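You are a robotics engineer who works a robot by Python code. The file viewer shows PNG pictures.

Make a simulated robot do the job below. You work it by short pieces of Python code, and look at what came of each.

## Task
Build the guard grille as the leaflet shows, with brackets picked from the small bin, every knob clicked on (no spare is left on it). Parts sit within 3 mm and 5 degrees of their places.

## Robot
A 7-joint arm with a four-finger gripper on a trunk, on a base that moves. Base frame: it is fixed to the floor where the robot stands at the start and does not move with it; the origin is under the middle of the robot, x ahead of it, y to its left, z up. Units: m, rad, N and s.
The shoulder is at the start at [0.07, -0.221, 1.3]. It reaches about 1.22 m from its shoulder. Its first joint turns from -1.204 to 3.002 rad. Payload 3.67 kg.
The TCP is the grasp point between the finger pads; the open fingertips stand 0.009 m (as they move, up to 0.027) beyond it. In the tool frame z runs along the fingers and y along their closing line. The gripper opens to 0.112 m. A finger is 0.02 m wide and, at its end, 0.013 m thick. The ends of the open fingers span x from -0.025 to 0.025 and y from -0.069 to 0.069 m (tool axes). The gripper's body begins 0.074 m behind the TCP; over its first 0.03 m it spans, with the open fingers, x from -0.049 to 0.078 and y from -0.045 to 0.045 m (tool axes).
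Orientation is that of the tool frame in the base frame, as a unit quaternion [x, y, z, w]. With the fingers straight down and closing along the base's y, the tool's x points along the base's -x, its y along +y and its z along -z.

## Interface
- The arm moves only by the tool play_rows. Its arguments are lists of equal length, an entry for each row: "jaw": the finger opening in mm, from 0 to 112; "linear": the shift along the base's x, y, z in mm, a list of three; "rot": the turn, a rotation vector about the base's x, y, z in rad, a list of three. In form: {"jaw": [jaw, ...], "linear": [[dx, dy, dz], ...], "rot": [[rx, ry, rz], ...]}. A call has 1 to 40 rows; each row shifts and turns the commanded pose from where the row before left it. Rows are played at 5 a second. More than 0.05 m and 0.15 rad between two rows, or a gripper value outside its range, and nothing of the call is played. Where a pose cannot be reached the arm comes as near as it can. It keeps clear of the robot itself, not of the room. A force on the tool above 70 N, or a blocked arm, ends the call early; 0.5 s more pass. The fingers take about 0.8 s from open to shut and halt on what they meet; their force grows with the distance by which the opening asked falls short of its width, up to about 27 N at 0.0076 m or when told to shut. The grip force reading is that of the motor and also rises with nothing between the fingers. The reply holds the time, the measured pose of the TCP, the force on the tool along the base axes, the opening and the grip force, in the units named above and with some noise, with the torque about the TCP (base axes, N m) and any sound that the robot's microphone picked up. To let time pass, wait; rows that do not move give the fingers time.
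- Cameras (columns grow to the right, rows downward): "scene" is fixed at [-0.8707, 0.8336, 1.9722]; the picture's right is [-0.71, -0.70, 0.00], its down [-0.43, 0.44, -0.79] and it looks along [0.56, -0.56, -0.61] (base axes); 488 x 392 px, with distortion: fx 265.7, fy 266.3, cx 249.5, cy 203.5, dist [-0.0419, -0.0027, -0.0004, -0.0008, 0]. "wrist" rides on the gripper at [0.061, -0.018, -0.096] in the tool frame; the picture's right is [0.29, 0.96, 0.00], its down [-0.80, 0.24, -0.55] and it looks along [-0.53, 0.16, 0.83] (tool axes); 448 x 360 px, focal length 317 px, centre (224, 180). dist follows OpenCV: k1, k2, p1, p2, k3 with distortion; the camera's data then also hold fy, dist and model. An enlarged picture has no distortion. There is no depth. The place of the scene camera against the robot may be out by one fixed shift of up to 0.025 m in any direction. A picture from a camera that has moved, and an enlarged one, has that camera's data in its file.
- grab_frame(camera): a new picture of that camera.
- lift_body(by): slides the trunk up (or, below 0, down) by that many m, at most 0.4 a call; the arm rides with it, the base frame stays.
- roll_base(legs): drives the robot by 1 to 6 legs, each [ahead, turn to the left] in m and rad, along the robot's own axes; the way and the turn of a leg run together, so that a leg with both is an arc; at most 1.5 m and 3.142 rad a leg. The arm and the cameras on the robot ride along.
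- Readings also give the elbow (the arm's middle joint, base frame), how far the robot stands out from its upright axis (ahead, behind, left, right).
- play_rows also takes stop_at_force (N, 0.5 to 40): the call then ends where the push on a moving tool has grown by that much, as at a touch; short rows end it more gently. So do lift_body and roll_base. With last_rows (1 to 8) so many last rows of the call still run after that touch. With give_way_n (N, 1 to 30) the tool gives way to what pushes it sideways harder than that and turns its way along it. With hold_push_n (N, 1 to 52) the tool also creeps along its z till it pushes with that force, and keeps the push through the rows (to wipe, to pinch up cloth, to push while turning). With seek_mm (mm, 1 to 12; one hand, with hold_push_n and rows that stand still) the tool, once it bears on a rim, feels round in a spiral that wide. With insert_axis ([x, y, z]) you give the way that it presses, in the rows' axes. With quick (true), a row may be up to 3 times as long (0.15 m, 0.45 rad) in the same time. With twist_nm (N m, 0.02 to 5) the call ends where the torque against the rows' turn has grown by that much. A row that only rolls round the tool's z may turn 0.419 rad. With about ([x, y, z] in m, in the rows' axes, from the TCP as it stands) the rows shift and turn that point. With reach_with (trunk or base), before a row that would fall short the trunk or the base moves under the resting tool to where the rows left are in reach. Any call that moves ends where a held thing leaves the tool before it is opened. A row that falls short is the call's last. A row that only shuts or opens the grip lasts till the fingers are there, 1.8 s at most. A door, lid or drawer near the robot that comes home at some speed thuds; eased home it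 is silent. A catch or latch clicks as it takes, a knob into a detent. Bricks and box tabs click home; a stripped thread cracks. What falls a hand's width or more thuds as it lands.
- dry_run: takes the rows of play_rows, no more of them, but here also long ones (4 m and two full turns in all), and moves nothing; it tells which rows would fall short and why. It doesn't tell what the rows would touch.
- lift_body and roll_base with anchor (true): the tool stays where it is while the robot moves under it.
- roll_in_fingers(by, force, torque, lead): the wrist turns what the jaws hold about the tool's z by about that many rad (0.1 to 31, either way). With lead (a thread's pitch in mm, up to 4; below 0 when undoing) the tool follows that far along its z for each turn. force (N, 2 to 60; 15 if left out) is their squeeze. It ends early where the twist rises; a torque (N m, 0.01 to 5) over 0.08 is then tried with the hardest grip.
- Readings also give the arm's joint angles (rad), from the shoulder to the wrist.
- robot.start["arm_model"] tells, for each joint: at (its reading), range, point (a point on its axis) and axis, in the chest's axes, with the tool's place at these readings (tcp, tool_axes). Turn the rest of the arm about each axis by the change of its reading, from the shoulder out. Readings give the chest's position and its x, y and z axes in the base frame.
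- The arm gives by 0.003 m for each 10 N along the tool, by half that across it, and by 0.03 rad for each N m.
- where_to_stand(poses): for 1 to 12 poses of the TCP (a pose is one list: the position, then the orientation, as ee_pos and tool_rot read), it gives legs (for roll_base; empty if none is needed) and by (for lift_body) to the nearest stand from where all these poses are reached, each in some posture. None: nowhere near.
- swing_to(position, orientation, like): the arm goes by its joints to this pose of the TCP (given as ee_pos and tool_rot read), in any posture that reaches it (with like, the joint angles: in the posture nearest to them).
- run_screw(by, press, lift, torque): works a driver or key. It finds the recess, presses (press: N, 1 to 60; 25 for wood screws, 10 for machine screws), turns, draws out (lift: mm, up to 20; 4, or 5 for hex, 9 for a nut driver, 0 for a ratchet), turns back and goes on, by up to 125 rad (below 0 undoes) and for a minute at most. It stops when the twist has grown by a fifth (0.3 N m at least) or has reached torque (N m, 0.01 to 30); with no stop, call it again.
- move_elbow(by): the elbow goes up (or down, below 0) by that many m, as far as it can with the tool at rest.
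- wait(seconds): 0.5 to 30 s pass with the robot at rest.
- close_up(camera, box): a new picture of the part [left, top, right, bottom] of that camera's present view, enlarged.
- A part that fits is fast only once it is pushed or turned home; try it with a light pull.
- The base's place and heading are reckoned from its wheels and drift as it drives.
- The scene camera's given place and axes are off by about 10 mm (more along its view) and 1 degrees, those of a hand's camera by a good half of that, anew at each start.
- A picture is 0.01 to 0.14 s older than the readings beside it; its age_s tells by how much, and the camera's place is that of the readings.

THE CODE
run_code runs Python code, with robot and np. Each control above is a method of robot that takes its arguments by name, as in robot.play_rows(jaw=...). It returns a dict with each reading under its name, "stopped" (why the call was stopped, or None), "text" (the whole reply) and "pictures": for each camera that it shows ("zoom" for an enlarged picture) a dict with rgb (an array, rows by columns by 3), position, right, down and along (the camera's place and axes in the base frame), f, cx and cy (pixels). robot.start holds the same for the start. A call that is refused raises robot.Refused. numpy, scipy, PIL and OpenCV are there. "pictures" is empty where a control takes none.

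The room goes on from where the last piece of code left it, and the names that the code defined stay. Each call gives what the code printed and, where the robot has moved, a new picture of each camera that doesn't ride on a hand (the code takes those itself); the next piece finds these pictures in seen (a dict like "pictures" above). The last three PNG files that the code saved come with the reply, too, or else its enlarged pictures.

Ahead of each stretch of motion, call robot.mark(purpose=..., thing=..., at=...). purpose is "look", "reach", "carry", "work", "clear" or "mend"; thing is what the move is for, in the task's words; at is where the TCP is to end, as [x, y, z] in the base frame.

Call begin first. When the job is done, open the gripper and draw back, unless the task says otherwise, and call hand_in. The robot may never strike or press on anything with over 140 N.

Request:
begin()

```text
The code runs in /workdir/runs/start0.
time: 0.0
ee_pos: [0.5766, -0.4397, 1.1191]
tool_rot: [0.001, 1.0, 0.0, -0.001]
wrist_force: [-0.5, 0.3, 0.2]
torque: [-0.01, 0.01, 0.0]
gripper_width: 0.1116
grip_force: 0.1
joint angles: [2.136, 1.379, 1.037, 2.126, 1.67, 1.536, -2.426]
elbow: [0.192, -0.7253, 1.3554]
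trunk travel left (down, up): [-0.748, 0.092]
robot x, y, heading: [0.0033, 0.0001, 0.002]
stands out: [0.631, 0.28, 0.3, 0.814]
chest position: [-0.0009, -0.0008, 1.2987]
chest axes: [[1.0, 0.0, -0.0002], [0.0, 1.0, 0.0007], [0.0002, -0.0007, 1.0]]
at 0 s; pictures: scene
```

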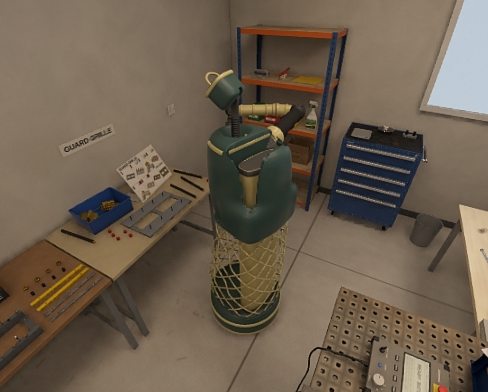

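```python
from PIL import Image
import json
print(robot.start.keys())
for k,v in robot.start.items():
    if k!='pictures': print(k,v)
for k,v in robot.start['pictures'].items(): print(k,{a:b for a,b in v.items() if a!='rgb'})
def save(p,n,s=1):
    im=Image.fromarray(p['rgb'])
    if s!=1: im=im.resize((int(im.width*s),int(im.height*s)),Image.LANCZOS)
    im.save(n+'.png')
r=robot.close_up(camera='scene',box=[50,130,220,270]); p=r['pictures']['zoom']; print(p['rgb'].shape); save(p,'a',2)
r=robot.close_up(camera='scene',box=[108,138,178,208]); p=r['pictures']['zoom']; save(p,'b',2)
r=robot.grab_frame(camera='wrist'); p=r['pictures']['wrist']; save(p,'c',2); print({a:b for a,b in p.items() if a!='rgb'})
```

```text
dict_keys(['stopped', 'text', 'time', 'ee_pos', 'tool_rot', 'wrist_force', 'torque', 'gripper_width', 'grip_force', 'joint angles', 'elbow', 'trunk travel left (down, up)', 'robot x, y, heading', 'stands out', 'chest position', 'chest axes', 'pictures', 'arm_model'])
stopped None
text time: 0.0
ee_pos: [0.5766, -0.4397, 1.1191]
tool_rot: [0.001, 1.0, 0.0, -0.001]
wrist_force: [-0.5, 0.3, 0.2]
torque: [-0.01, 0.01, 0.0]
gripper_width: 0.1116
grip_force: 0.1
joint angles: [2.136, 1.379, 1.037, 2.126, 1.67, 1.536, -2.426]
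elbow: [0.192, -0.7253, 1.3554]
trunk travel left (down, up): [-0.748, 0.092]
robot x, y, heading: [0.0033, 0.0001, 0.002]
stands out: [0.631, 0.28, 0.3, 0.814]
chest position: [-0.0009, -0.0008, 1.2987]
chest axes: [[1.0, 0.0, -0.0002], [0.0, 1.0, 0.0007], [0.0002, -0.0007, 1.0]]
time 0.0
ee_pos [0.5766, -0.4397, 1.1191]
tool_rot [0.001, 1.0, 0.0, -0.001]
wrist_force [-0.5, 0.3, 0.2]
torque [-0.01, 0.01, 0.0]
gripper_width 0.1116
grip_force 0.1
joint angles [2.136, 1.379, 1.037, 2.126, 1.67, 1.536, -2.426]
elbow [0.192, -0.7253, 1.3554]
trunk travel left (down, up) [-0.748, 0.092]
robot x, y, heading [0.0033, 0.0001, 0.002]
stands out [0.631, 0.28, 0.3, 0.814]
chest position [-0.0009, -0.0008, 1.2987]
chest axes [[1.0, 0.0, -0.0002], [0.0, 1.0, 0.0007], [0.0002, -0.0007, 1.0]]
arm_model {'at': [2.13698, 1.37898, 1.03585, 2.12494, 1.66993, 1.53624, -2.42531], 'range': [[-1.15192, 2.96706], [-0.40143, 2.56563], [-2.56563, 2.56563], [0.03491, 2.51327], [-2.86234, 2.86234], [-2.00713, 2.00713], [-3.00197, 3.00197]], 'point': [[0.0698, -0.1352, 0.0002], [0.0698, -0.2205, 0.0002], [0.0949, -0.3737, 0.0163], [0.1895, -0.7249, 0.0547], [0.3293, -0.6515, 0.0529], [0.5753, -0.4374, 0.0416], [0.5754, -0.4374, -0.0134]], 'axis': [[0.0, -1.0, 0.0007], [0.5365, -0.0006, -0.8439], [0.1609, -0.9816, 0.103], [-0.0393, 0.0979, 0.9944], [0.7539, 0.6561, -0.0348], [-0.6565, 0.7543, -0.0008], [0.0003, -0.0008, -1.0]], 'slides': [False, False, False, False, False, False, False], 'tcp': [0.5754, -0.4375, -0.1799], 'tool_axes': [[-1.0, 0.0001, -0.0003], [0.0001, 1.0, -0.0008], [0.0003, -0.0008, -1.0]]}
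scene {'position': array([-0.8707,  0.8336,  1.9722]), 'right': array([-0.7123, -0.7019,  0.    ]), 'down': array([-0.4297,  0.436 , -0.7907]), 'along': array([ 0.555 , -0.5632, -0.6122]), 'f': 265.7, 'cx': 249.5, 'cy': 203.5, 'fy': 266.3, 'dist': array([-0.0419, -0.0027, -0.0004, -0.0008,  0.    ]), 'model': 'radial', 'age_s': 0.04}
wrist {'position': array([ 0.5147, -0.4574,  1.2138]), 'right': array([-0.2862,  0.9581,  0.0016]), 'down': array([0.7982, 0.2376, 0.5535]), 'along': array([ 0.53  ,  0.1598, -0.8328]), 'f': 316.9, 'cx': 224.0, 'cy': 180.0, 'age_s': 0.037}
(392, 488, 3)
{'position': array([ 0.5147, -0.4574,  1.2138]), 'right': array([-0.2862,  0.9581,  0.0016]), 'down': array([0.7982, 0.2376, 0.5535]), 'along': array([ 0.53  ,  0.1598, -0.8328]), 'f': 316.9, 'cx': 224.0, 'cy': 180.0, 'age_s': 0.037}
at 0 s; pictures: a.png, b.png, c.png
```

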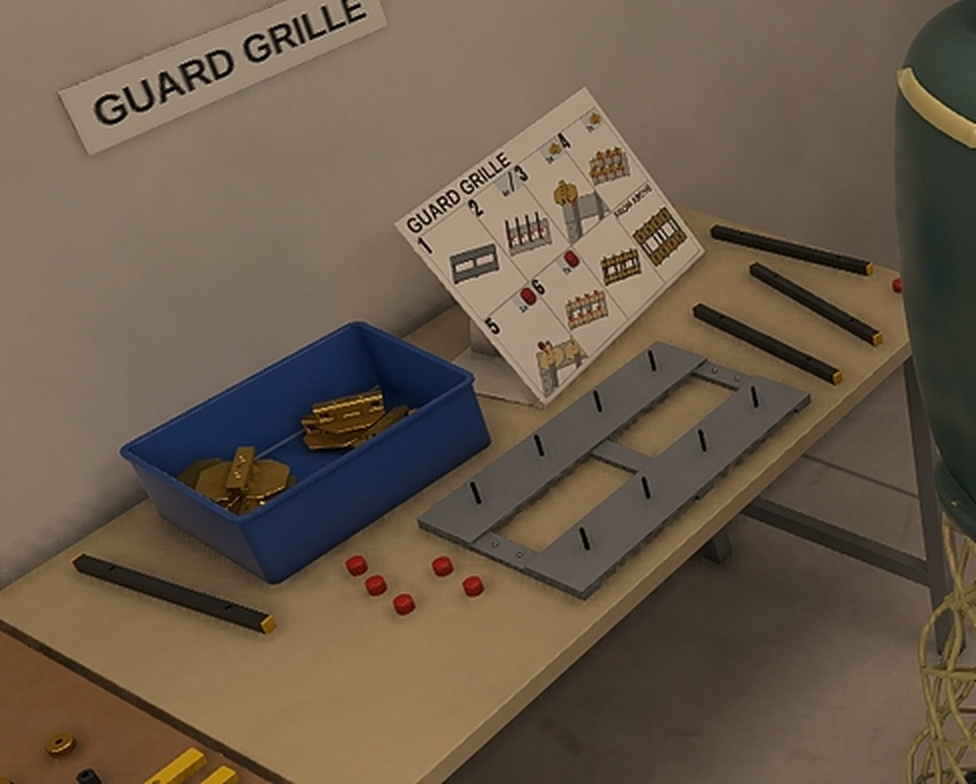

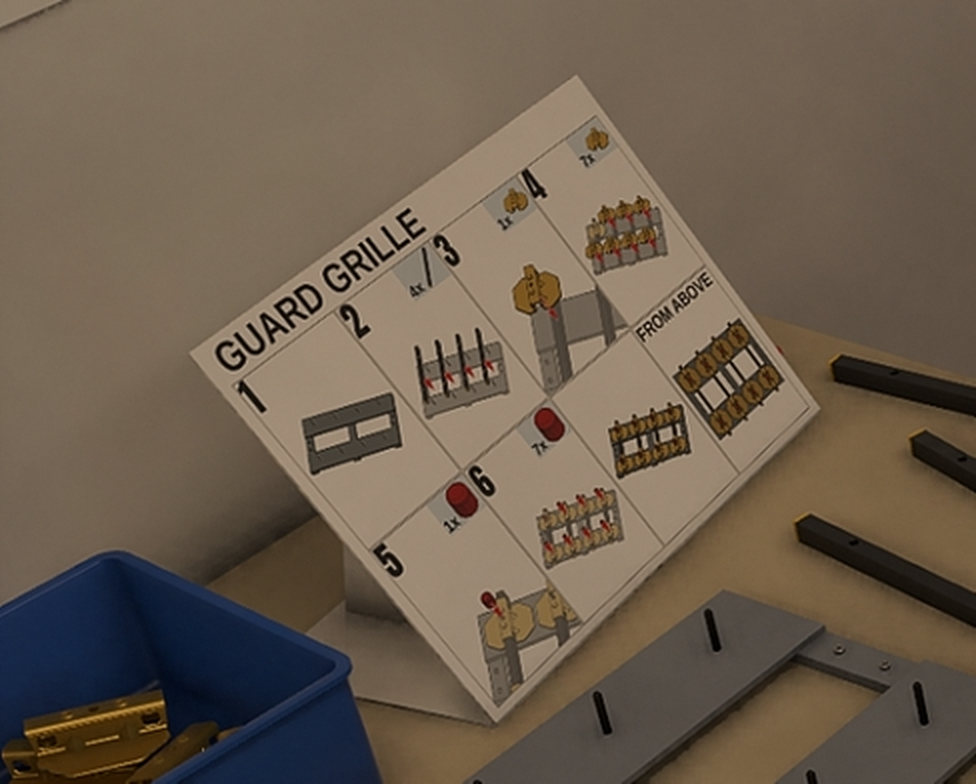

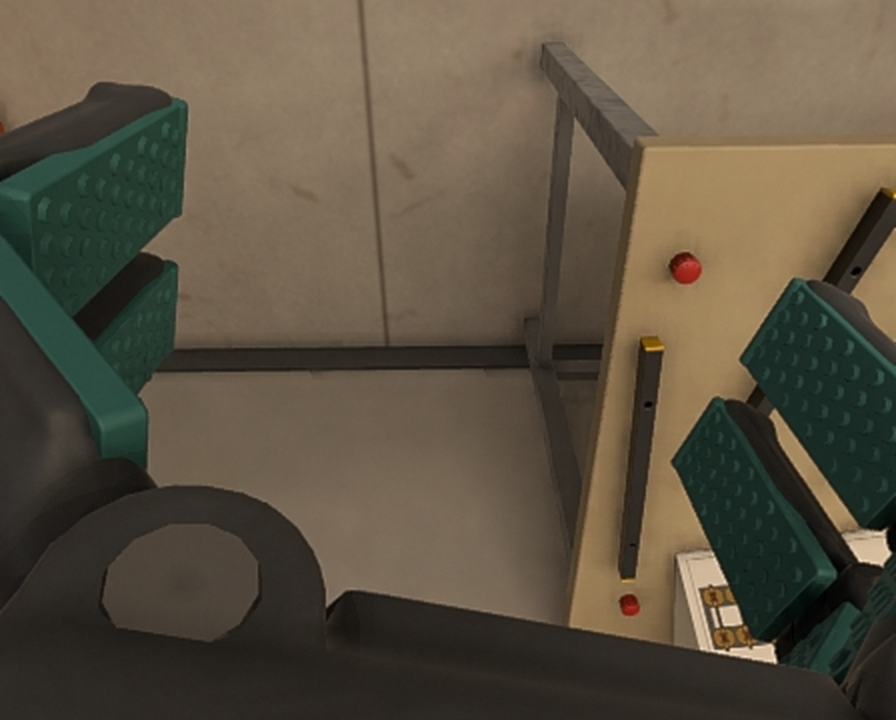

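```python
import cv2
def zoom(cam,box,n=None,s=2):
    r=robot.close_up(camera=cam,box=[float(b) for b in box]); p=r['pictures']['zoom']
    if n: save(p,n,s)
    return p
p=zoom('scene',[118,140,176,205]); print({a:b for a,b in p.items() if a!='rgb'},p['rgb'].shape)
save(p,'a',2)
zoom('scene',[130,150,160,176],'b')
zoom('scene',[150,155,176,182],'c')
```

```text
{'position': array([-0.8707,  0.8336,  1.9722]), 'right': array([-0.7123, -0.7019,  0.    ]), 'down': array([-0.4297,  0.436 , -0.7907]), 'along': array([ 0.555 , -0.5632, -0.6122]), 'f': 1584.8, 'cx': 860.3, 'cy': 382.4, 'age_s': 0.04} (392, 488, 3)
at 0 s; pictures: a.png, b.png, c.png
```

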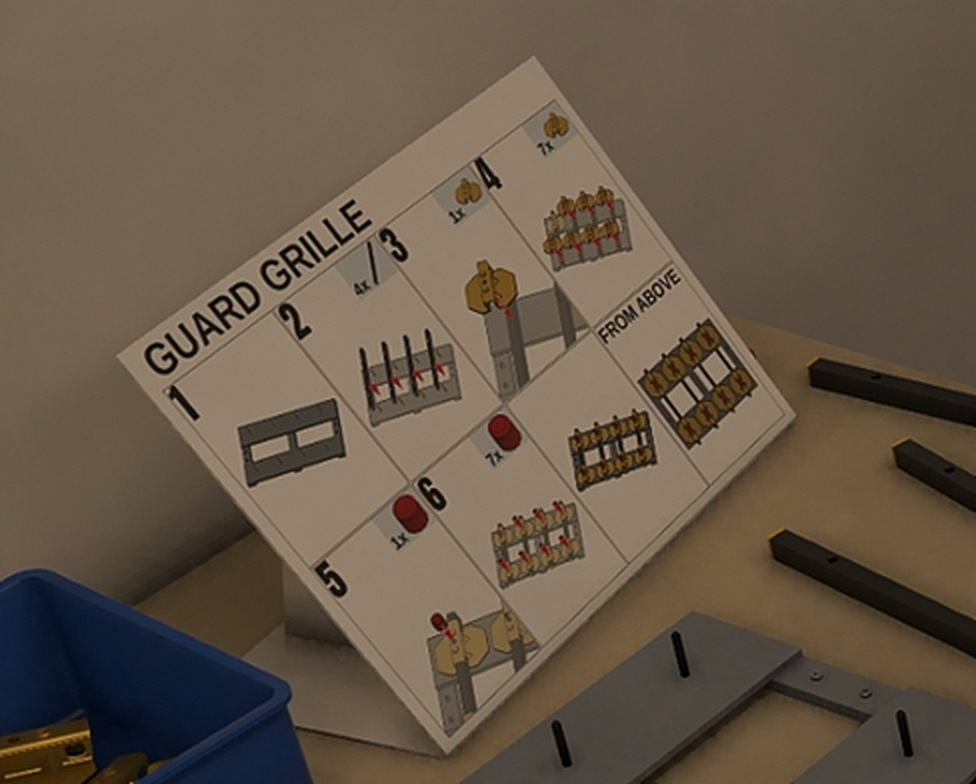

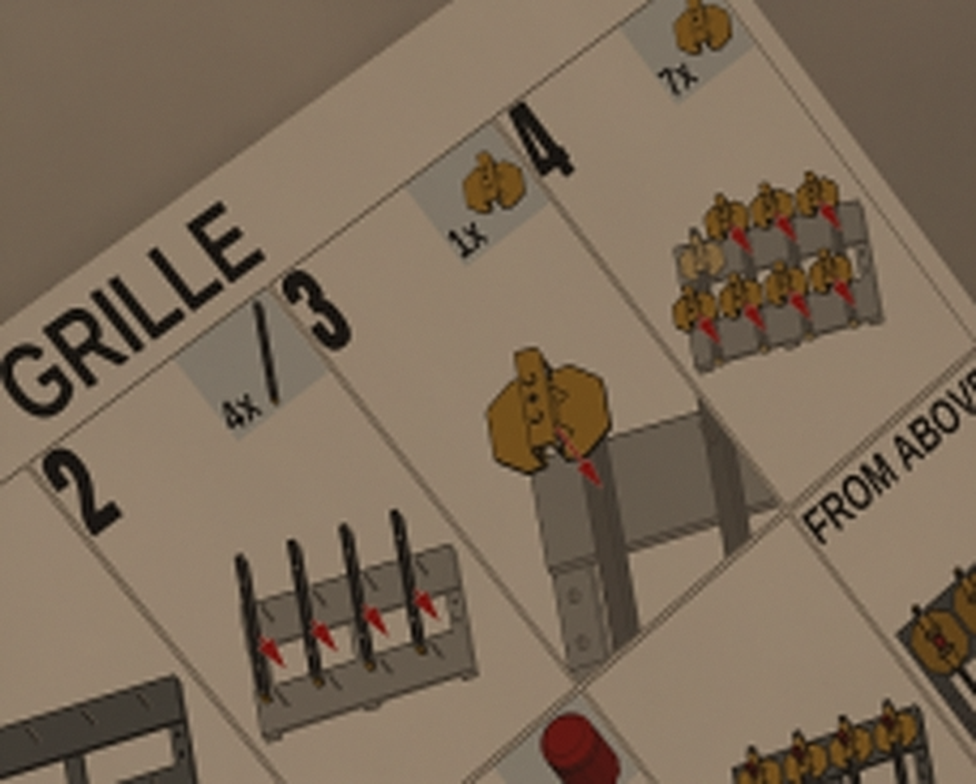

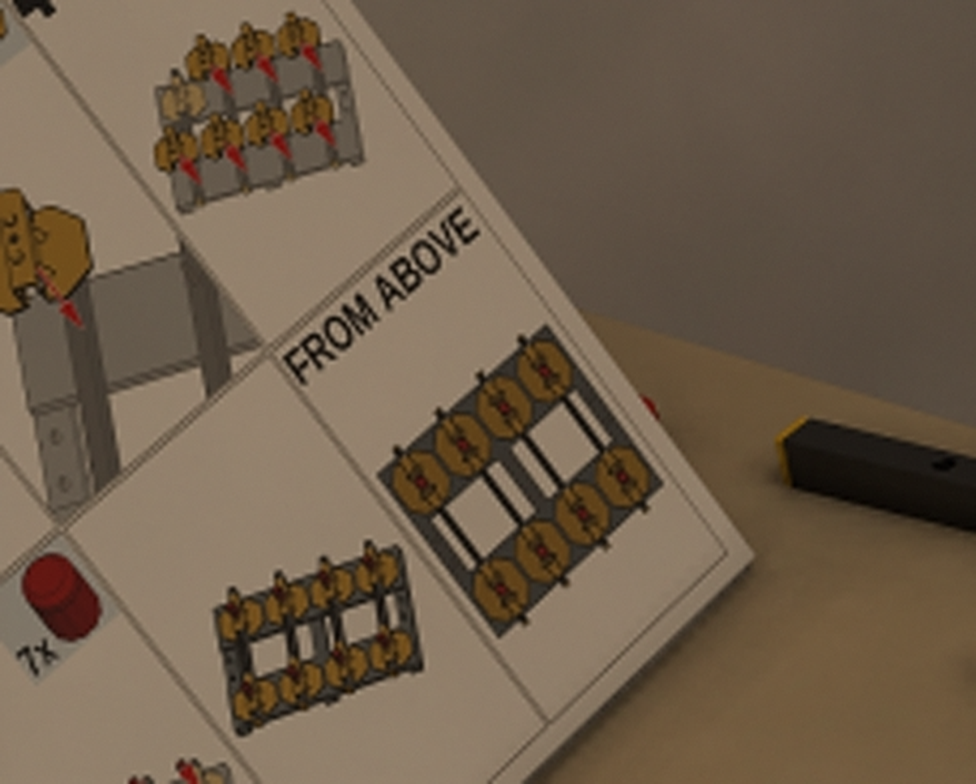

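```python
zoom('scene',[66,184,138,238],'a')
zoom('scene',[118,184,198,242],'b')
zoom('scene',[160,155,225,207],'c')
```

```text
at 0 s; pictures: a.png, b.png, c.png
```

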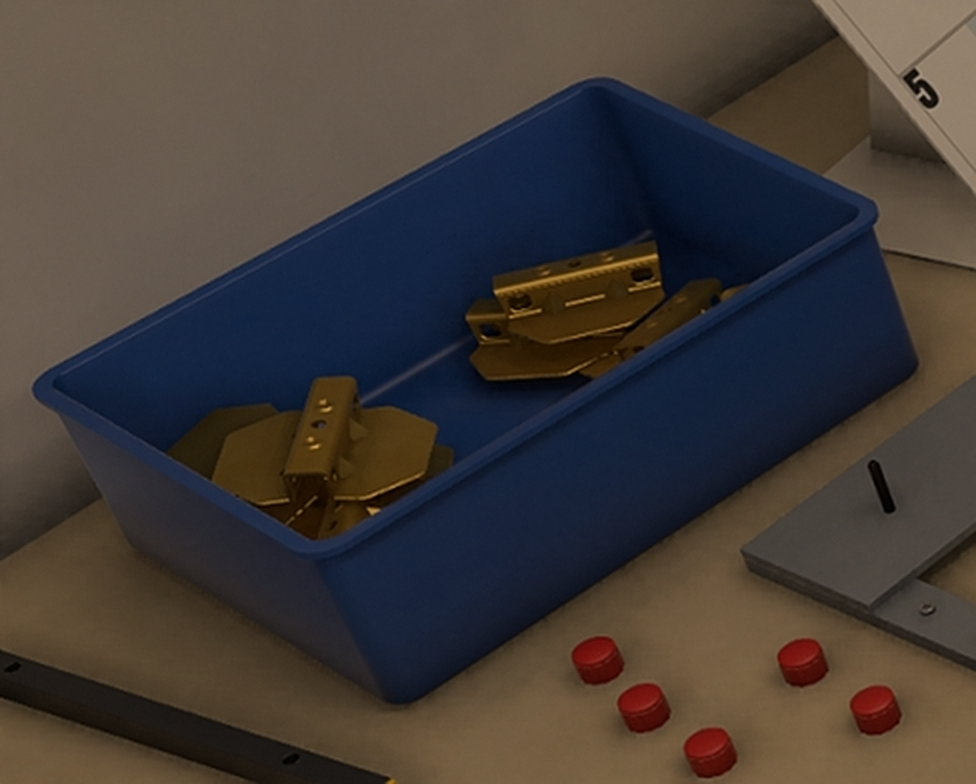

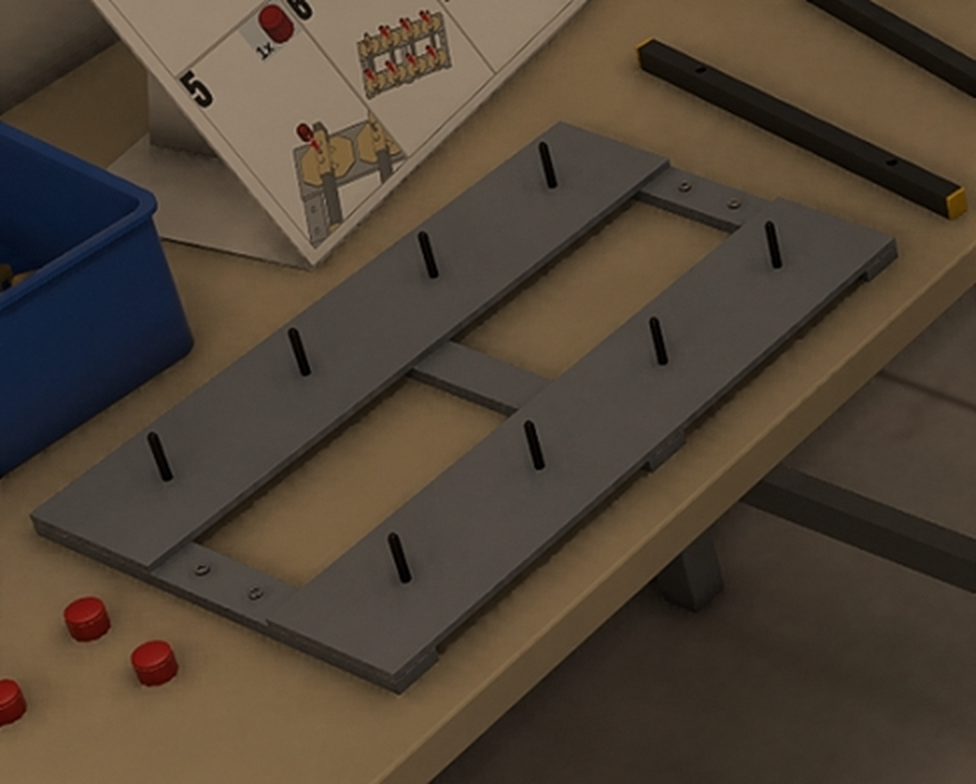

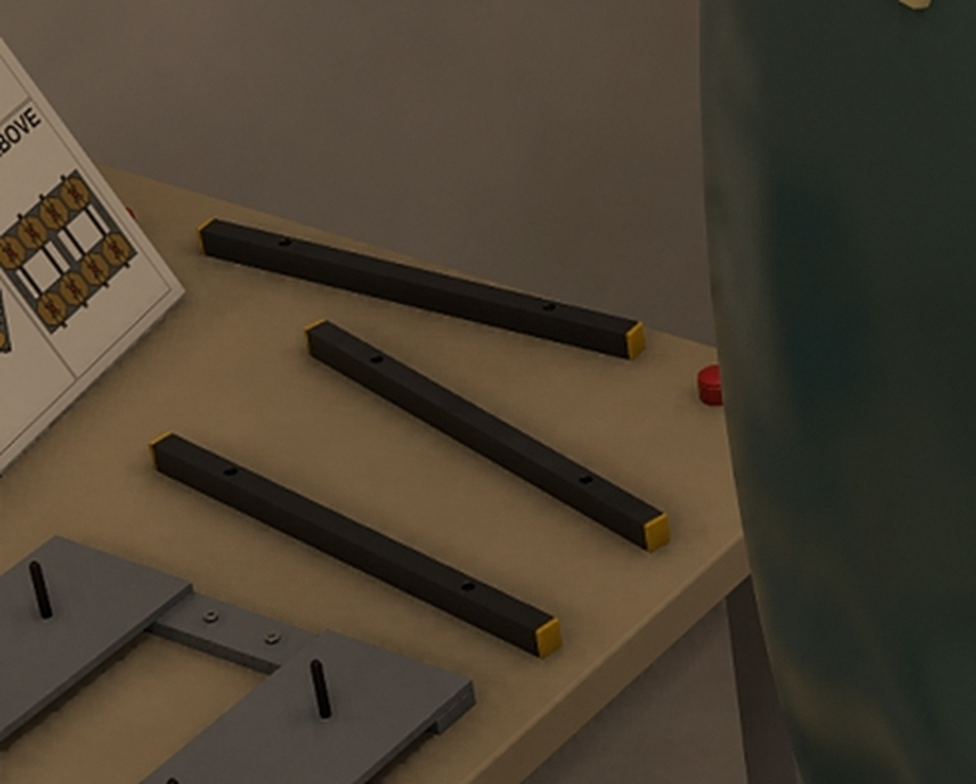

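```python
zoom('scene',[74,200,108,226],'a')
zoom('scene',[96,190,130,216],'b')
zoom('scene',[56,215,142,250],'c')
```

```text
at 0 s; pictures: a.png, b.png, c.png
```

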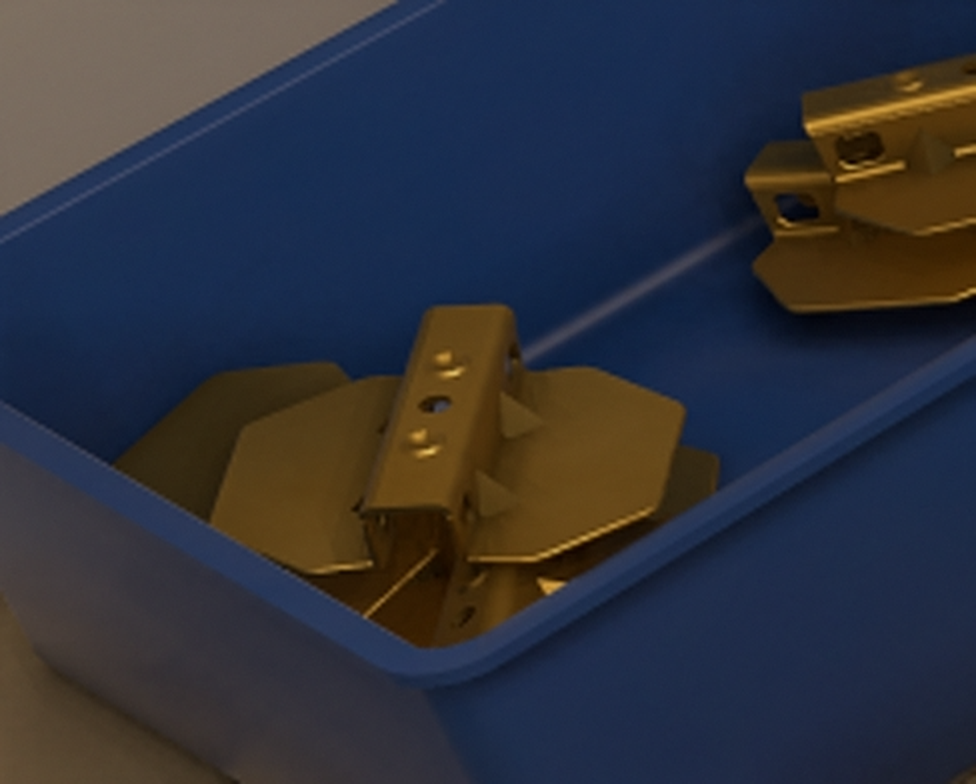

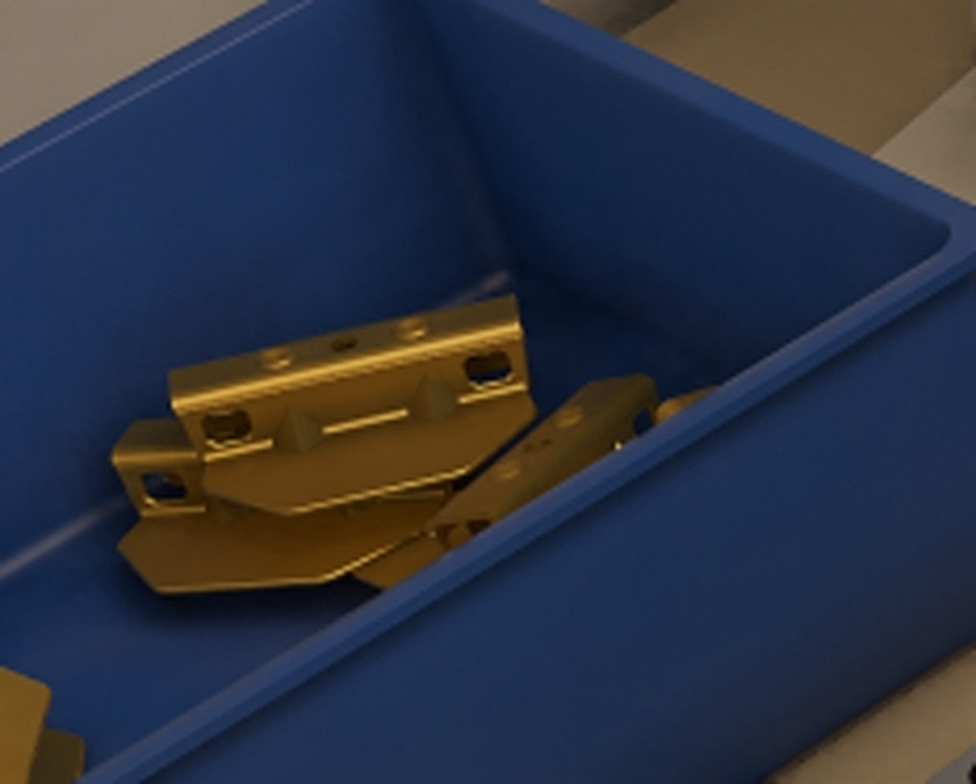

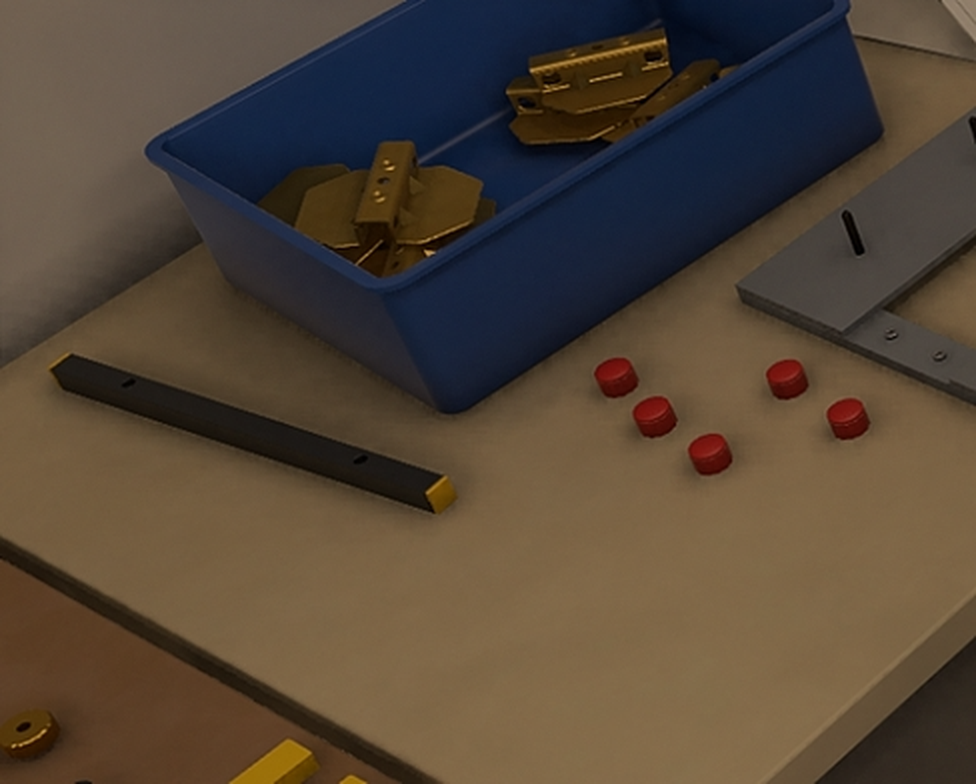

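```python
from scipy.spatial.transform import Rotation as Rot
def ray(p,u,v):
    x=(u-p['cx'])/p['f']; y=(v-p['cy'])/p.get('fy',p['f'])
    if 'dist' in p and p['dist'] is not None:
        q=cv2.undistortPoints(np.array([[[x,y]]],float),np.eye(3),np.array(p['dist'],float))[0,0]; x,y=q
    d=np.array(p['right'])*x+np.array(p['down'])*y+np.array(p['along']); return np.array(p['position'],float),d/np.linalg.norm(d)
def onz(p,u,v,z):
    o,d=ray(p,u,v); return o+d*(z-o[2])/d[2]
def proj(p,X):
    X=np.atleast_2d(X)-p['position']; z=X@p['along']
    return np.stack([p['cx']+p['f']*(X@p['right'])/z,p['cy']+p.get('fy',p['f'])*(X@p['down'])/z],-1)
def tri(rs):
    A=np.zeros((3,3));b=np.zeros(3)
    for o,d in rs:
        M=np.eye(3)-np.outer(d,d);A+=M;b+=M@o
    X=np.linalg.solve(A,b); return X,[float(np.linalg.norm(np.cross(X-o,d))) for o,d in rs]
np.set_printoptions(precision=4,suppress=True,linewidth=160)
S1=zoom('scene',[66,184,138,238]);S2=zoom('scene',[118,184,198,242]);S3=zoom('scene',[160,155,225,207]);S4=zoom('scene',[56,215,142,250])
W0=robot.grab_frame(camera='wrist')['pictures']['wrist']
print(tri([ray(W0,648/2,404/2),ray(S3,548/2,306/2)]))
print(tri([ray(W0,633/2,546/2),ray(S3,285/2,241/2)]))
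print(tri([ray(W0,856/2,271/2),ray(S3,586/2,480/2)]))
W0z=zoom('wrist',[270,60,448,360],'a')
zoom('wrist',[280,240,430,360],'b')
zoom('scene',[0,230,130,392],'c')
```

```text
(array([ 0.7747, -0.2067,  0.8008]), [0.00225465355047311, 0.0022546535504730483])
(array([ 0.9374, -0.1419,  0.8015]), [0.0027396331845489785, 0.0027396331845487495])
(array([ 0.6222, -0.1179,  0.7998]), [0.0013799163757333868, 0.0013799163757333924])
at 0 s; pictures: a.png, b.png, c.png
```

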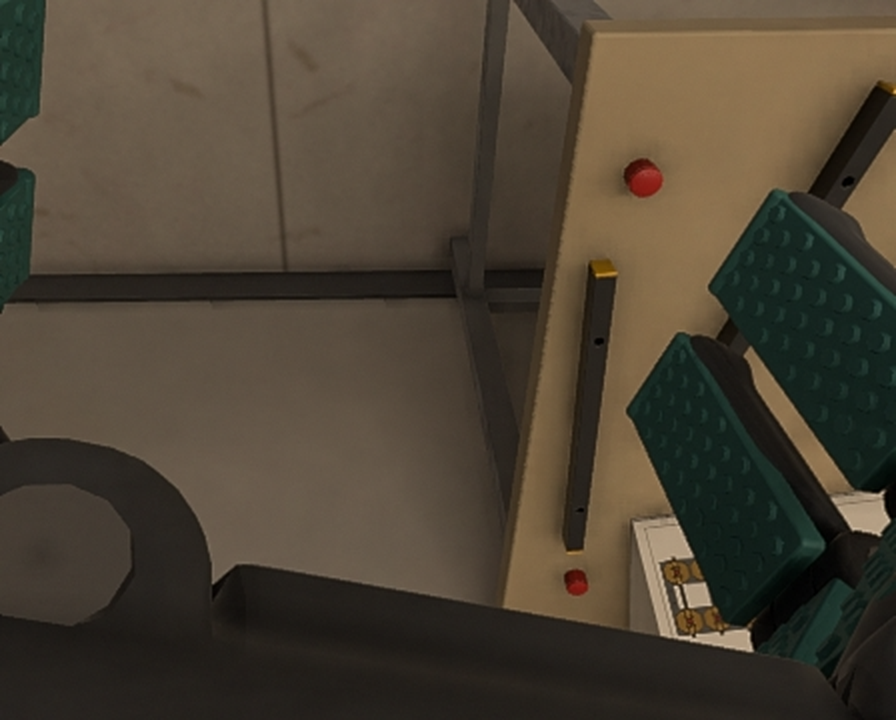

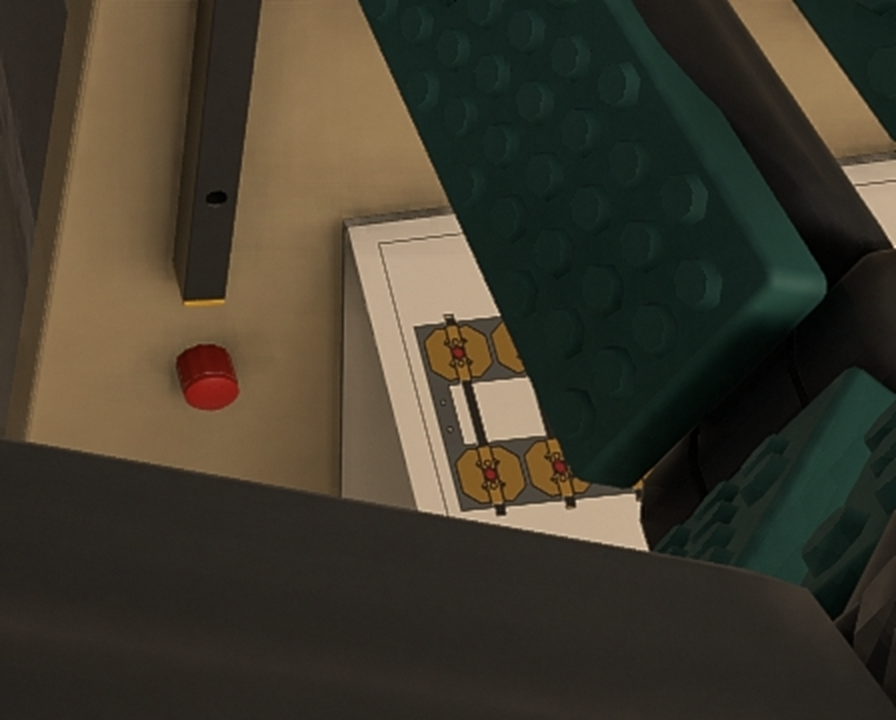

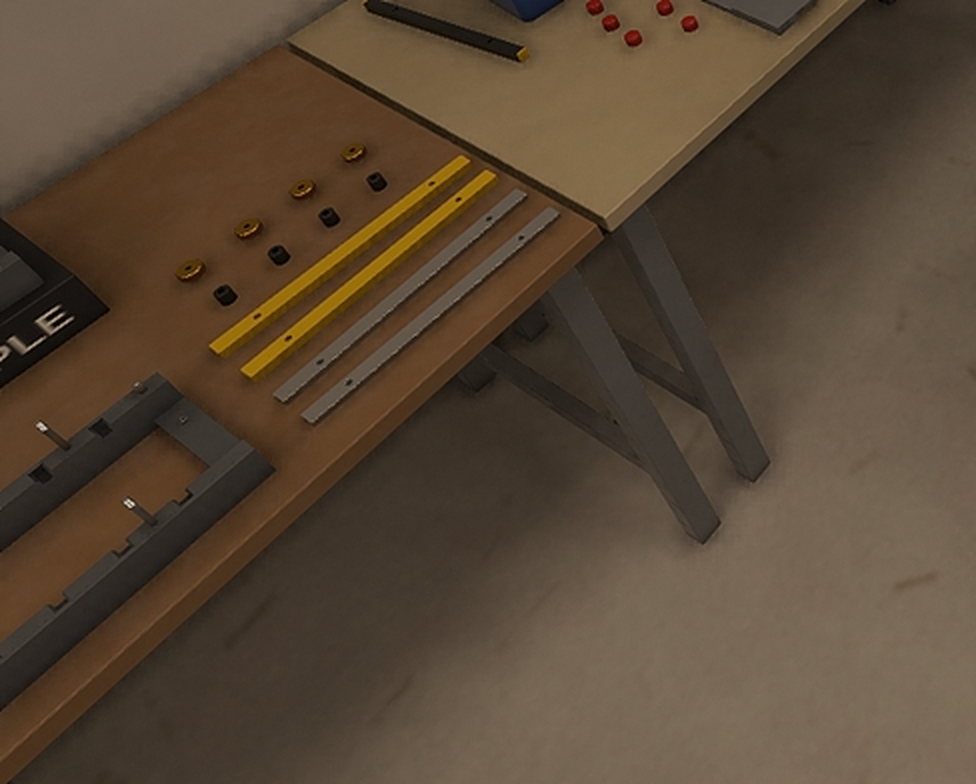

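```python
zt=0.785
def P(p,u,v,z): return onz(p,u/2,v/2,z)
print('studs base')
st=[(168,478),(306,374),(433,276),(552,186),(405,581),(539,468),(662,363),(776,266)]
tp=[(153,434),(294,330),(423,234),(544,144),(393,535),(530,423),(655,319),(770,224)]
for s,t in zip(st,tp):
    B=P(S2,*s,0.80)
    o,d=ray(S2,t[0]/2,t[1]/2); X,e=tri([(o,d),(B,np.array([0,0,1.]))]); print(B,X[2]-B[2])
print('frame corners',[P(S2,*c,0.80) for c in [(31,517),(562,122),(896,240),(394,675)]])
print('knobs',[P(S4,*c,zt+0.016) for c in [(616,371),(654,410),(710,447),(787,372),(848,412)]], P(W0z,643,180,zt+.016),P(W0z,577,587,zt+.016))
print('bar L',[P(S4,*c,0.80) for c in [(128,382),(360,460)]])
print('bar 1',[P(S3,*c,0.80) for c in [(231,471),(468,586)]])
print('bar 2',[P(S3,*c,0.80) for c in [(377,358),(586,480)]])
print('bar 3',[P(S3,*c,0.80) for c in [(285,241),(548,306)]])
print('bin bottom',[P(S1,*c,zt) for c in [(135,550),(400,703),(918,370)]])
for h in (0.08,0.1,0.12): print('bin top',h,[P(S1,*c,zt+h) for c in [(33,388),(315,560),(880,213),(598,76)]])
print('table',[P(W0z,*c,zt) for c in [(594,28),(896,22),(505,600)]], P(S2,976,245,zt),P(S2,370,784,zt))
sc=robot.grab_frame(camera='scene')['pictures']['scene']
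print('table corners',[onz(sc,*c,zt) for c in [(113,280),(45,239)]])
Sl=zoom('scene',[118,140,176,205])
print('leaflet bottom',P(Sl,448,756,zt),P(Sl,797,415,zt))
for z in (0.95,1.0,1.05):print(z,P(Sl,117,354,z),P(Sl,534,56,z))
```

```text
studs base
[0.6275 0.4413 0.8   ] 0.03191297457515552
[0.6573 0.3433 0.8   ] 0.03217627474230367
[0.6889 0.2446 0.8   ] 0.031265627253684314
[0.7192 0.1458 0.8   ] 0.031714611060916886
[0.458 0.391 0.8  ] 0.03272667788624095
[0.4883 0.2923 0.8   ] 0.03235392811749549
[0.5195 0.1934 0.8   ] 0.032144549467317596
[0.5505 0.0944 0.8   ] 0.03132762107983844
frame corners [array([0.6502, 0.5089, 0.8   ]), array([0.7762, 0.1044, 0.8   ]), array([0.5204, 0.0283, 0.8   ]), array([0.3976, 0.4307, 0.8   ])]
knobs [array([0.6281, 0.5903, 0.801 ]), array([0.5801, 0.5884, 0.801 ]), array([0.5278, 0.5787, 0.801 ]), array([0.556 , 0.5204, 0.801 ]), array([0.4989, 0.5107, 0.801 ])] [ 0.655  -0.2378  0.801 ] [ 1.0261 -0.1025  0.801 ]
bar L [array([0.8229, 0.7937, 0.8   ]), array([0.66 , 0.722, 0.8  ])]
bar 1 [array([0.7642, 0.0086, 0.8   ]), array([ 0.5893, -0.0179,  0.8   ])]
bar 2 [array([ 0.8023, -0.1094,  0.8   ]), array([ 0.624 , -0.1178,  0.8   ])]
bar 3 [array([ 0.9447, -0.1444,  0.8   ]), array([ 0.7794, -0.2079,  0.8   ])]
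bin bottom [array([0.8924, 0.7219, 0.785 ]), array([0.6812, 0.6694, 0.785 ]), array([0.7457, 0.372 , 0.785 ])]
bin top 0.08 [array([0.9417, 0.7238, 0.865 ]), array([0.705 , 0.6717, 0.865 ]), array([0.7789, 0.3545, 0.865 ]), array([1.0188, 0.4065, 0.865 ])]
bin top 0.1 [array([0.9089, 0.7258, 0.885 ]), array([0.6765, 0.6746, 0.885 ]), array([0.7491, 0.3631, 0.885 ]), array([0.9847, 0.4142, 0.885 ])]
bin top 0.12 [array([0.8762, 0.7278, 0.905 ]), array([0.648 , 0.6776, 0.905 ]), array([0.7193, 0.3718, 0.905 ]), array([0.9505, 0.4219, 0.905 ])]
table [array([ 0.5854, -0.2998,  0.785 ]), array([ 0.535 , -0.1421,  0.785 ]), array([ 1.0829, -0.1444,  0.785 ])] [ 0.4989 -0.0136  0.785 ] [0.3518 0.4729 0.785 ]
table corners [array([0.2573, 0.7346, 0.785 ]), array([0.8738, 0.9184, 0.785 ])]
leaflet bottom [0.7684 0.2836 0.785 ] [ 0.9612 -0.0864  0.785 ]
0.95 [1.0767 0.303  0.95  ] [ 1.284  -0.1007  0.95  ]
1.0 [0.9814 0.3289 1.    ] [ 1.1786 -0.055   1.    ]
1.05 [0.8862 0.3549 1.05  ] [ 1.0732 -0.0093  1.05  ]
at 0 s; pictures: 023_zoom.png
```

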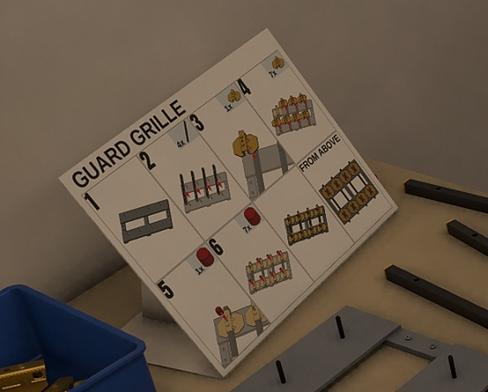

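```python
AM=robot.start['arm_model']
qa=np.array(AM['at']);qr=np.array(AM['range']);jp=np.array(AM['point']);ja=np.array(AM['axis']);ja/=np.linalg.norm(ja,axis=1)[:,None]
tcp0=np.array(AM['tcp']);R0=np.array(AM['tool_axes']).T
def fk(q,full=False):
    R=np.eye(3);t=np.zeros(3);pts=[];axs=[]
    for i in range(7):
        pts.append(R@jp[i]+t);axs.append(R@ja[i])
        Ri=Rot.from_rotvec(ja[i]*(q[i]-qa[i])).as_matrix()
        t=t+R@(jp[i]-Ri@jp[i]);R=R@Ri
    if full: return R@tcp0+t,R@R0,np.array(pts),np.array(axs)
    return R@tcp0+t,R@R0
def Rdown(yaw): return Rot.from_euler('z',yaw).as_matrix()@np.diag([-1.,1,-1])
def ik(p,R,q0,it=100):
    q=np.array(q0,float);mid=qr.mean(1);hw=(qr[:,1]-qr[:,0])/2
    for k in range(it):
        pp,RR,pts,axs=fk(q,True)
        e=np.r_[p-pp,0.3*Rot.from_matrix(R@RR.T).as_rotvec()]
        J=np.vstack([np.cross(axs,pp-pts).T,0.3*axs.T])
        Ji=J.T@np.linalg.inv(J@J.T+1e-4*np.eye(6))
        dq=Ji@e+(np.eye(7)-Ji@J)@(-0.1*((q-mid)/hw)**3)*(k<it-15)
        dq*=min(1,0.3/np.abs(dq).max()) if np.abs(dq).max()>0 else 1
        q=np.clip(q+dq,qr[:,0]+.03,qr[:,1]-.03)
    return q,np.linalg.norm(e)
def evalstand(b,h,z,T):
    Rb=Rot.from_euler('z',h).as_matrix()
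    for n,(p,y) in T.items():
        q,e=ik(Rb.T@(np.array(p)-[b[0],b[1],z]),Rb.T@Rdown(np.radians(y)),qa,60)
        el=Rb@fk(q,True)[2][3]+[b[0],b[1],z]
        print('%8s'%n,np.round(q,2),round(e,4),np.round(el,2))
T={'barL':([.74,.757,.795],23),'binFL':([.86,.66,.81],17),'binFR':([.9,.45,.81],17),'binFL2':([.86,.66,.81],100),'binFL3':([.86,.66,.81],-60),'s1':([.458,.391,.82],17),'s4':([.55,.094,.82],17),'s4hi':([.55,.094,.98],17),'s8':([.72,.146,.82],17),'kN':([.655,-.238,.8],17),'kF':([1.026,-.1,.8],0),'bar3':([.862,-.176,.795],21)}
for b,h,z in [((.085,.11),40,1.3),((.085,.11),40,1.22),((.06,.2),25,1.25)]:
    print(b,h,z);evalstand(b,np.radians(h),z,T)
print(np.linalg.norm(jp[3]-jp[1]),np.linalg.norm(jp[5]-jp[3]))
print(robot.where_to_stand(poses=[list(p)+list(Rot.from_matrix(Rdown(np.radians(y))).as_quat()) for p,y in T.values()])['text'])
```

```text
(0.085, 0.11) 40 1.3
    barL [ 1.38  0.07  1.25  0.85  1.64  1.2  -2.05] 0.0 [0.67 0.31 1.19]
   binFL [ 1.42  0.26  1.23  0.92  1.68  1.18 -2.08] 0.0 [0.73 0.23 1.21]
   binFR [ 1.54  0.65  1.06  1.37  1.66  1.05 -2.03] 0.0 [0.8  0.04 1.27]
  binFL2 [ 1.37  0.28  1.35  0.92  1.58  1.23 -2.97] 0.1655 [0.73 0.22 1.19]
  binFL3 [ 1.43  0.26  1.2   0.92  1.71  1.17 -0.74] 0.0 [0.73 0.23 1.22]
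      s1 [ 1.65  0.43  0.86  2.22  1.18  0.99 -0.86] 0.0 [0.77 0.15 1.32]
      s4 [ 1.74  1.25  0.56  2.48  0.86  1.05 -1.32] 0.0075 [ 0.74 -0.27  1.3 ]
    s4hi [ 1.85  1.53  0.94  2.48  1.26  1.41 -1.57] 0.1189 [ 0.65 -0.38  1.29]
      s8 [ 1.8   1.21  0.69  2.16  1.23  0.98 -1.71] 0.0 [ 0.75 -0.25  1.32]
      kN [ 1.07  2.    1.16  2.2   1.16  0.77 -2.41] 0.0 [ 0.46 -0.5   1.38]
      kF [ 1.67  1.4   0.86  1.44  1.68  0.97 -2.45] 0.0 [ 0.7  -0.33  1.29]
    bar3 [ 1.62  1.75  0.94  1.83  1.39  1.01 -2.68] 0.0 [ 0.56 -0.45  1.28]
(0.085, 0.11) 40 1.22
    barL [ 1.48  0.11  1.25  0.96  1.69  1.25 -2.  ] 0.0 [0.69 0.3  1.16]
   binFL [ 1.52  0.3   1.23  1.02  1.72  1.24 -2.04] 0.0 [0.75 0.22 1.18]
   binFR [ 1.65  0.68  1.07  1.45  1.69  1.12 -2.02] 0.0 [0.8  0.03 1.23]
  binFL2 [ 1.45  0.32  1.39  1.02  1.59  1.32 -2.97] 0.153 [0.75 0.21 1.15]
  binFL3 [ 1.54  0.3   1.19  1.02  1.75  1.22 -0.7 ] 0.0 [0.74 0.22 1.19]
      s1 [ 1.78  0.46  0.91  2.3   1.32  1.02 -0.89] 0.0 [0.77 0.14 1.3 ]
      s4 [ 1.81  1.42  0.72  2.48  1.04  1.24 -1.48] 0.0762 [ 0.69 -0.34  1.22]
    s4hi [ 1.93  1.58  1.15  2.48  1.51  1.54 -1.6 ] 0.1315 [ 0.64 -0.39  1.22]
      s8 [ 1.88  1.31  0.8   2.24  1.32  1.15 -1.78] 0.0 [ 0.72 -0.29  1.24]
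      kN [ 1.08  2.14  1.31  2.29  1.29  0.9  -2.52] 0.0 [ 0.4  -0.51  1.33]
      kF [ 1.82  1.48  0.9   1.52  1.62  1.15 -2.43] 0.0 [ 0.67 -0.36  1.22]
    bar3 [ 1.6   1.83  1.13  1.91  1.42  1.18 -2.7 ] 0.0 [ 0.53 -0.47  1.2 ]
(0.06, 0.2) 25 1.25
    barL [ 1.43 -0.07  1.27  0.93  1.63  1.25 -2.09] 0.0 [0.65 0.31 1.17]
   binFL [ 1.46  0.09  1.26  0.93  1.68  1.25 -2.17] 0.0 [0.69 0.23 1.18]
   binFR [ 1.56  0.47  1.13  1.33  1.68  1.13 -2.17] 0.0 [0.74 0.04 1.23]
  binFL2 [ 1.41  0.11  1.36  0.93  1.58  1.29 -2.97] 0.192 [0.69 0.23 1.16]
  binFL3 [ 1.47  0.09  1.23  0.93  1.7   1.23 -0.82] 0.0 [0.69 0.24 1.19]
      s1 [ 1.73  0.37  0.9   2.29  1.25  1.02 -1.04] 0.0 [0.73 0.09 1.3 ]
      s4 [ 1.86  1.22  0.63  2.47  1.07  1.09 -1.67] 0.0 [ 0.6  -0.32  1.28]
    s4hi [ 1.99  1.41  0.98  2.48  1.45  1.42 -1.83] 0.0672 [ 0.53 -0.38  1.28]
      s8 [ 1.86  1.05  0.75  2.11  1.38  1.01 -1.95] 0.0 [ 0.65 -0.25  1.3 ]
      kN [ 1.43  1.89  1.16  2.1   1.32  1.08 -2.73] 0.0 [ 0.31 -0.48  1.26]
      kF [ 1.57  1.14  1.07  1.26  1.74  1.1  -2.62] 0.0 [ 0.63 -0.28  1.23]
    bar3 [ 1.8   1.48  0.86  1.7   1.53  1.08 -2.85] 0.0 [ 0.5  -0.4   1.24]
0.5212654793864638 0.48132057924007365
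legs: [[0.0, 1.405], [0.4562, 0.0], [0.0, -1.143]]
by: 0.0
at 0 s; pictures: scene
```

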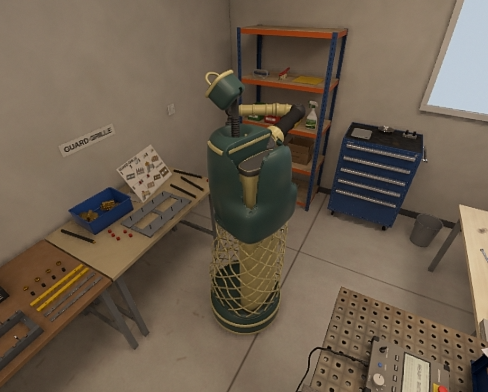

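```python
T.pop('binFL2');T['s3hi']=([.52,.193,.95],17);T['s4hi']=([.55,.094,.95],17);T['k5']=([.5,.51,.8],17)
for b,h,z in [((-.04,.19),45,1.3),((-.04,.19),45,1.24)]:
    print(b,h,z);evalstand(b,np.radians(h),z,T)
```

```text
(-0.04, 0.19) 45 1.3
    barL [ 1.4   0.34  1.23  0.91  1.69  1.16 -2.18] 0.0 [0.61 0.33 1.2 ]
   binFL [ 1.4   0.48  1.25  0.85  1.73  1.18 -2.29] 0.0 [0.64 0.27 1.21]
   binFR [ 1.49  0.85  1.12  1.21  1.71  1.07 -2.31] 0.0 [0.68 0.08 1.26]
  binFL3 [ 1.42  0.47  1.21  0.85  1.76  1.16 -0.95] 0.0 [0.64 0.27 1.22]
      s1 [ 1.74  0.83  0.72  2.25  1.15  0.95 -1.14] 0.0 [0.69 0.08 1.33]
      s4 [ 1.56  1.73  0.9   2.33  1.06  1.09 -1.93] 0.0 [ 0.49 -0.32  1.28]
    s4hi [ 1.55  1.87  1.23  2.46  1.29  1.34 -2.03] 0.0 [ 0.44 -0.36  1.29]
      s8 [ 1.77  1.52  0.81  1.97  1.34  1.05 -2.14] 0.0 [ 0.57 -0.24  1.29]
      kN [ 1.26  2.07  1.1   1.88  1.48  0.82 -2.84] 0.0 [ 0.35 -0.4   1.35]
      kF [ 1.38  1.37  1.1   0.95  1.96  1.03 -2.87] 0.0 [ 0.61 -0.18  1.26]
    bar3 [ 1.77  1.78  0.84  1.46  1.59  1.04 -2.97] 0.0187 [ 0.48 -0.33  1.26]
    s3hi [ 1.79  1.61  0.99  2.48  1.27  1.36 -1.74] 0.0016 [ 0.54 -0.27  1.28]
      k5 [ 1.68  0.65  0.82  1.98  1.35  0.91 -1.28] 0.0 [0.68 0.18 1.32]
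(-0.04, 0.19) 45 1.24
    barL [ 1.48  0.37  1.22  1.    1.71  1.2  -2.15] 0.0 [0.63 0.32 1.18]
   binFL [ 1.49  0.51  1.23  0.93  1.75  1.22 -2.26] 0.0 [0.66 0.25 1.19]
   binFR [ 1.59  0.88  1.1   1.28  1.72  1.13 -2.29] 0.0 [0.69 0.07 1.23]
  binFL3 [ 1.51  0.51  1.18  0.93  1.78  1.2  -0.92] 0.0 [0.65 0.26 1.2 ]
      s1 [ 1.83  0.88  0.75  2.32  1.25  1.01 -1.19] 0.0 [0.68 0.06 1.31]
      s4 [ 1.54  1.8   1.06  2.4   1.16  1.21 -1.98] 0.0 [ 0.47 -0.34  1.23]
    s4hi [ 1.59  1.9   1.36  2.48  1.41  1.46 -2.05] 0.0041 [ 0.43 -0.37  1.23]
      s8 [ 1.79  1.59  0.93  2.03  1.37  1.2  -2.18] 0.0 [ 0.55 -0.27  1.22]
      kN [ 1.26  2.15  1.22  1.94  1.51  0.94 -2.88] 0.0 [ 0.31 -0.41  1.31]
      kF [ 1.61  1.42  0.98  1.03  1.88  1.11 -2.83] 0.0 [ 0.6  -0.2   1.22]
    bar3 [ 1.69  1.83  1.04  1.52  1.56  1.16 -2.97] 0.0156 [ 0.46 -0.35  1.21]
    s3hi [ 1.83  1.64  1.12  2.48  1.4   1.47 -1.77] 0.0214 [ 0.53 -0.29  1.22]
      k5 [ 1.76  0.69  0.85  2.04  1.42  0.97 -1.31] 0.0 [0.68 0.16 1.3 ]
at 0 s; pictures: none, as the robot has not moved
```

```python
for i in range(5):
    r=robot.grab_frame(camera='wrist'); p=r['pictures']['wrist']
    print({k:v for k,v in r.items() if k not in('pictures','text')}, p['position'],p['right'],p['along'])
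print(r['text'])
save(p,'a',2)
FL=zoom('wrist',[0,30,150,210],'b');FR=zoom('wrist',[300,125,448,335],'c')
print([m for m in dir(robot) if not m.startswith('_')])
```

```text
{'stopped': None, 'taken': ''} [ 0.5147 -0.4574  1.2138] [-0.2862  0.9581  0.0016] [ 0.53    0.1598 -0.8328]
{'stopped': None, 'taken': ''} [ 0.5147 -0.4574  1.2138] [-0.2862  0.9581  0.0016] [ 0.53    0.1598 -0.8328]
{'stopped': None, 'taken': ''} [ 0.5147 -0.4574  1.2138] [-0.2862  0.9581  0.0016] [ 0.53    0.1598 -0.8328]
{'stopped': None, 'taken': ''} [ 0.5147 -0.4574  1.2138] [-0.2862  0.9581  0.0016] [ 0.53    0.1598 -0.8328]
{'stopped': None, 'taken': ''} [ 0.5147 -0.4574  1.2138] [-0.2862  0.9581  0.0016] [ 0.53    0.1598 -0.8328]
taken
['Refused', 'start']
at 0 s; pictures: a.png, b.png, c.png
```

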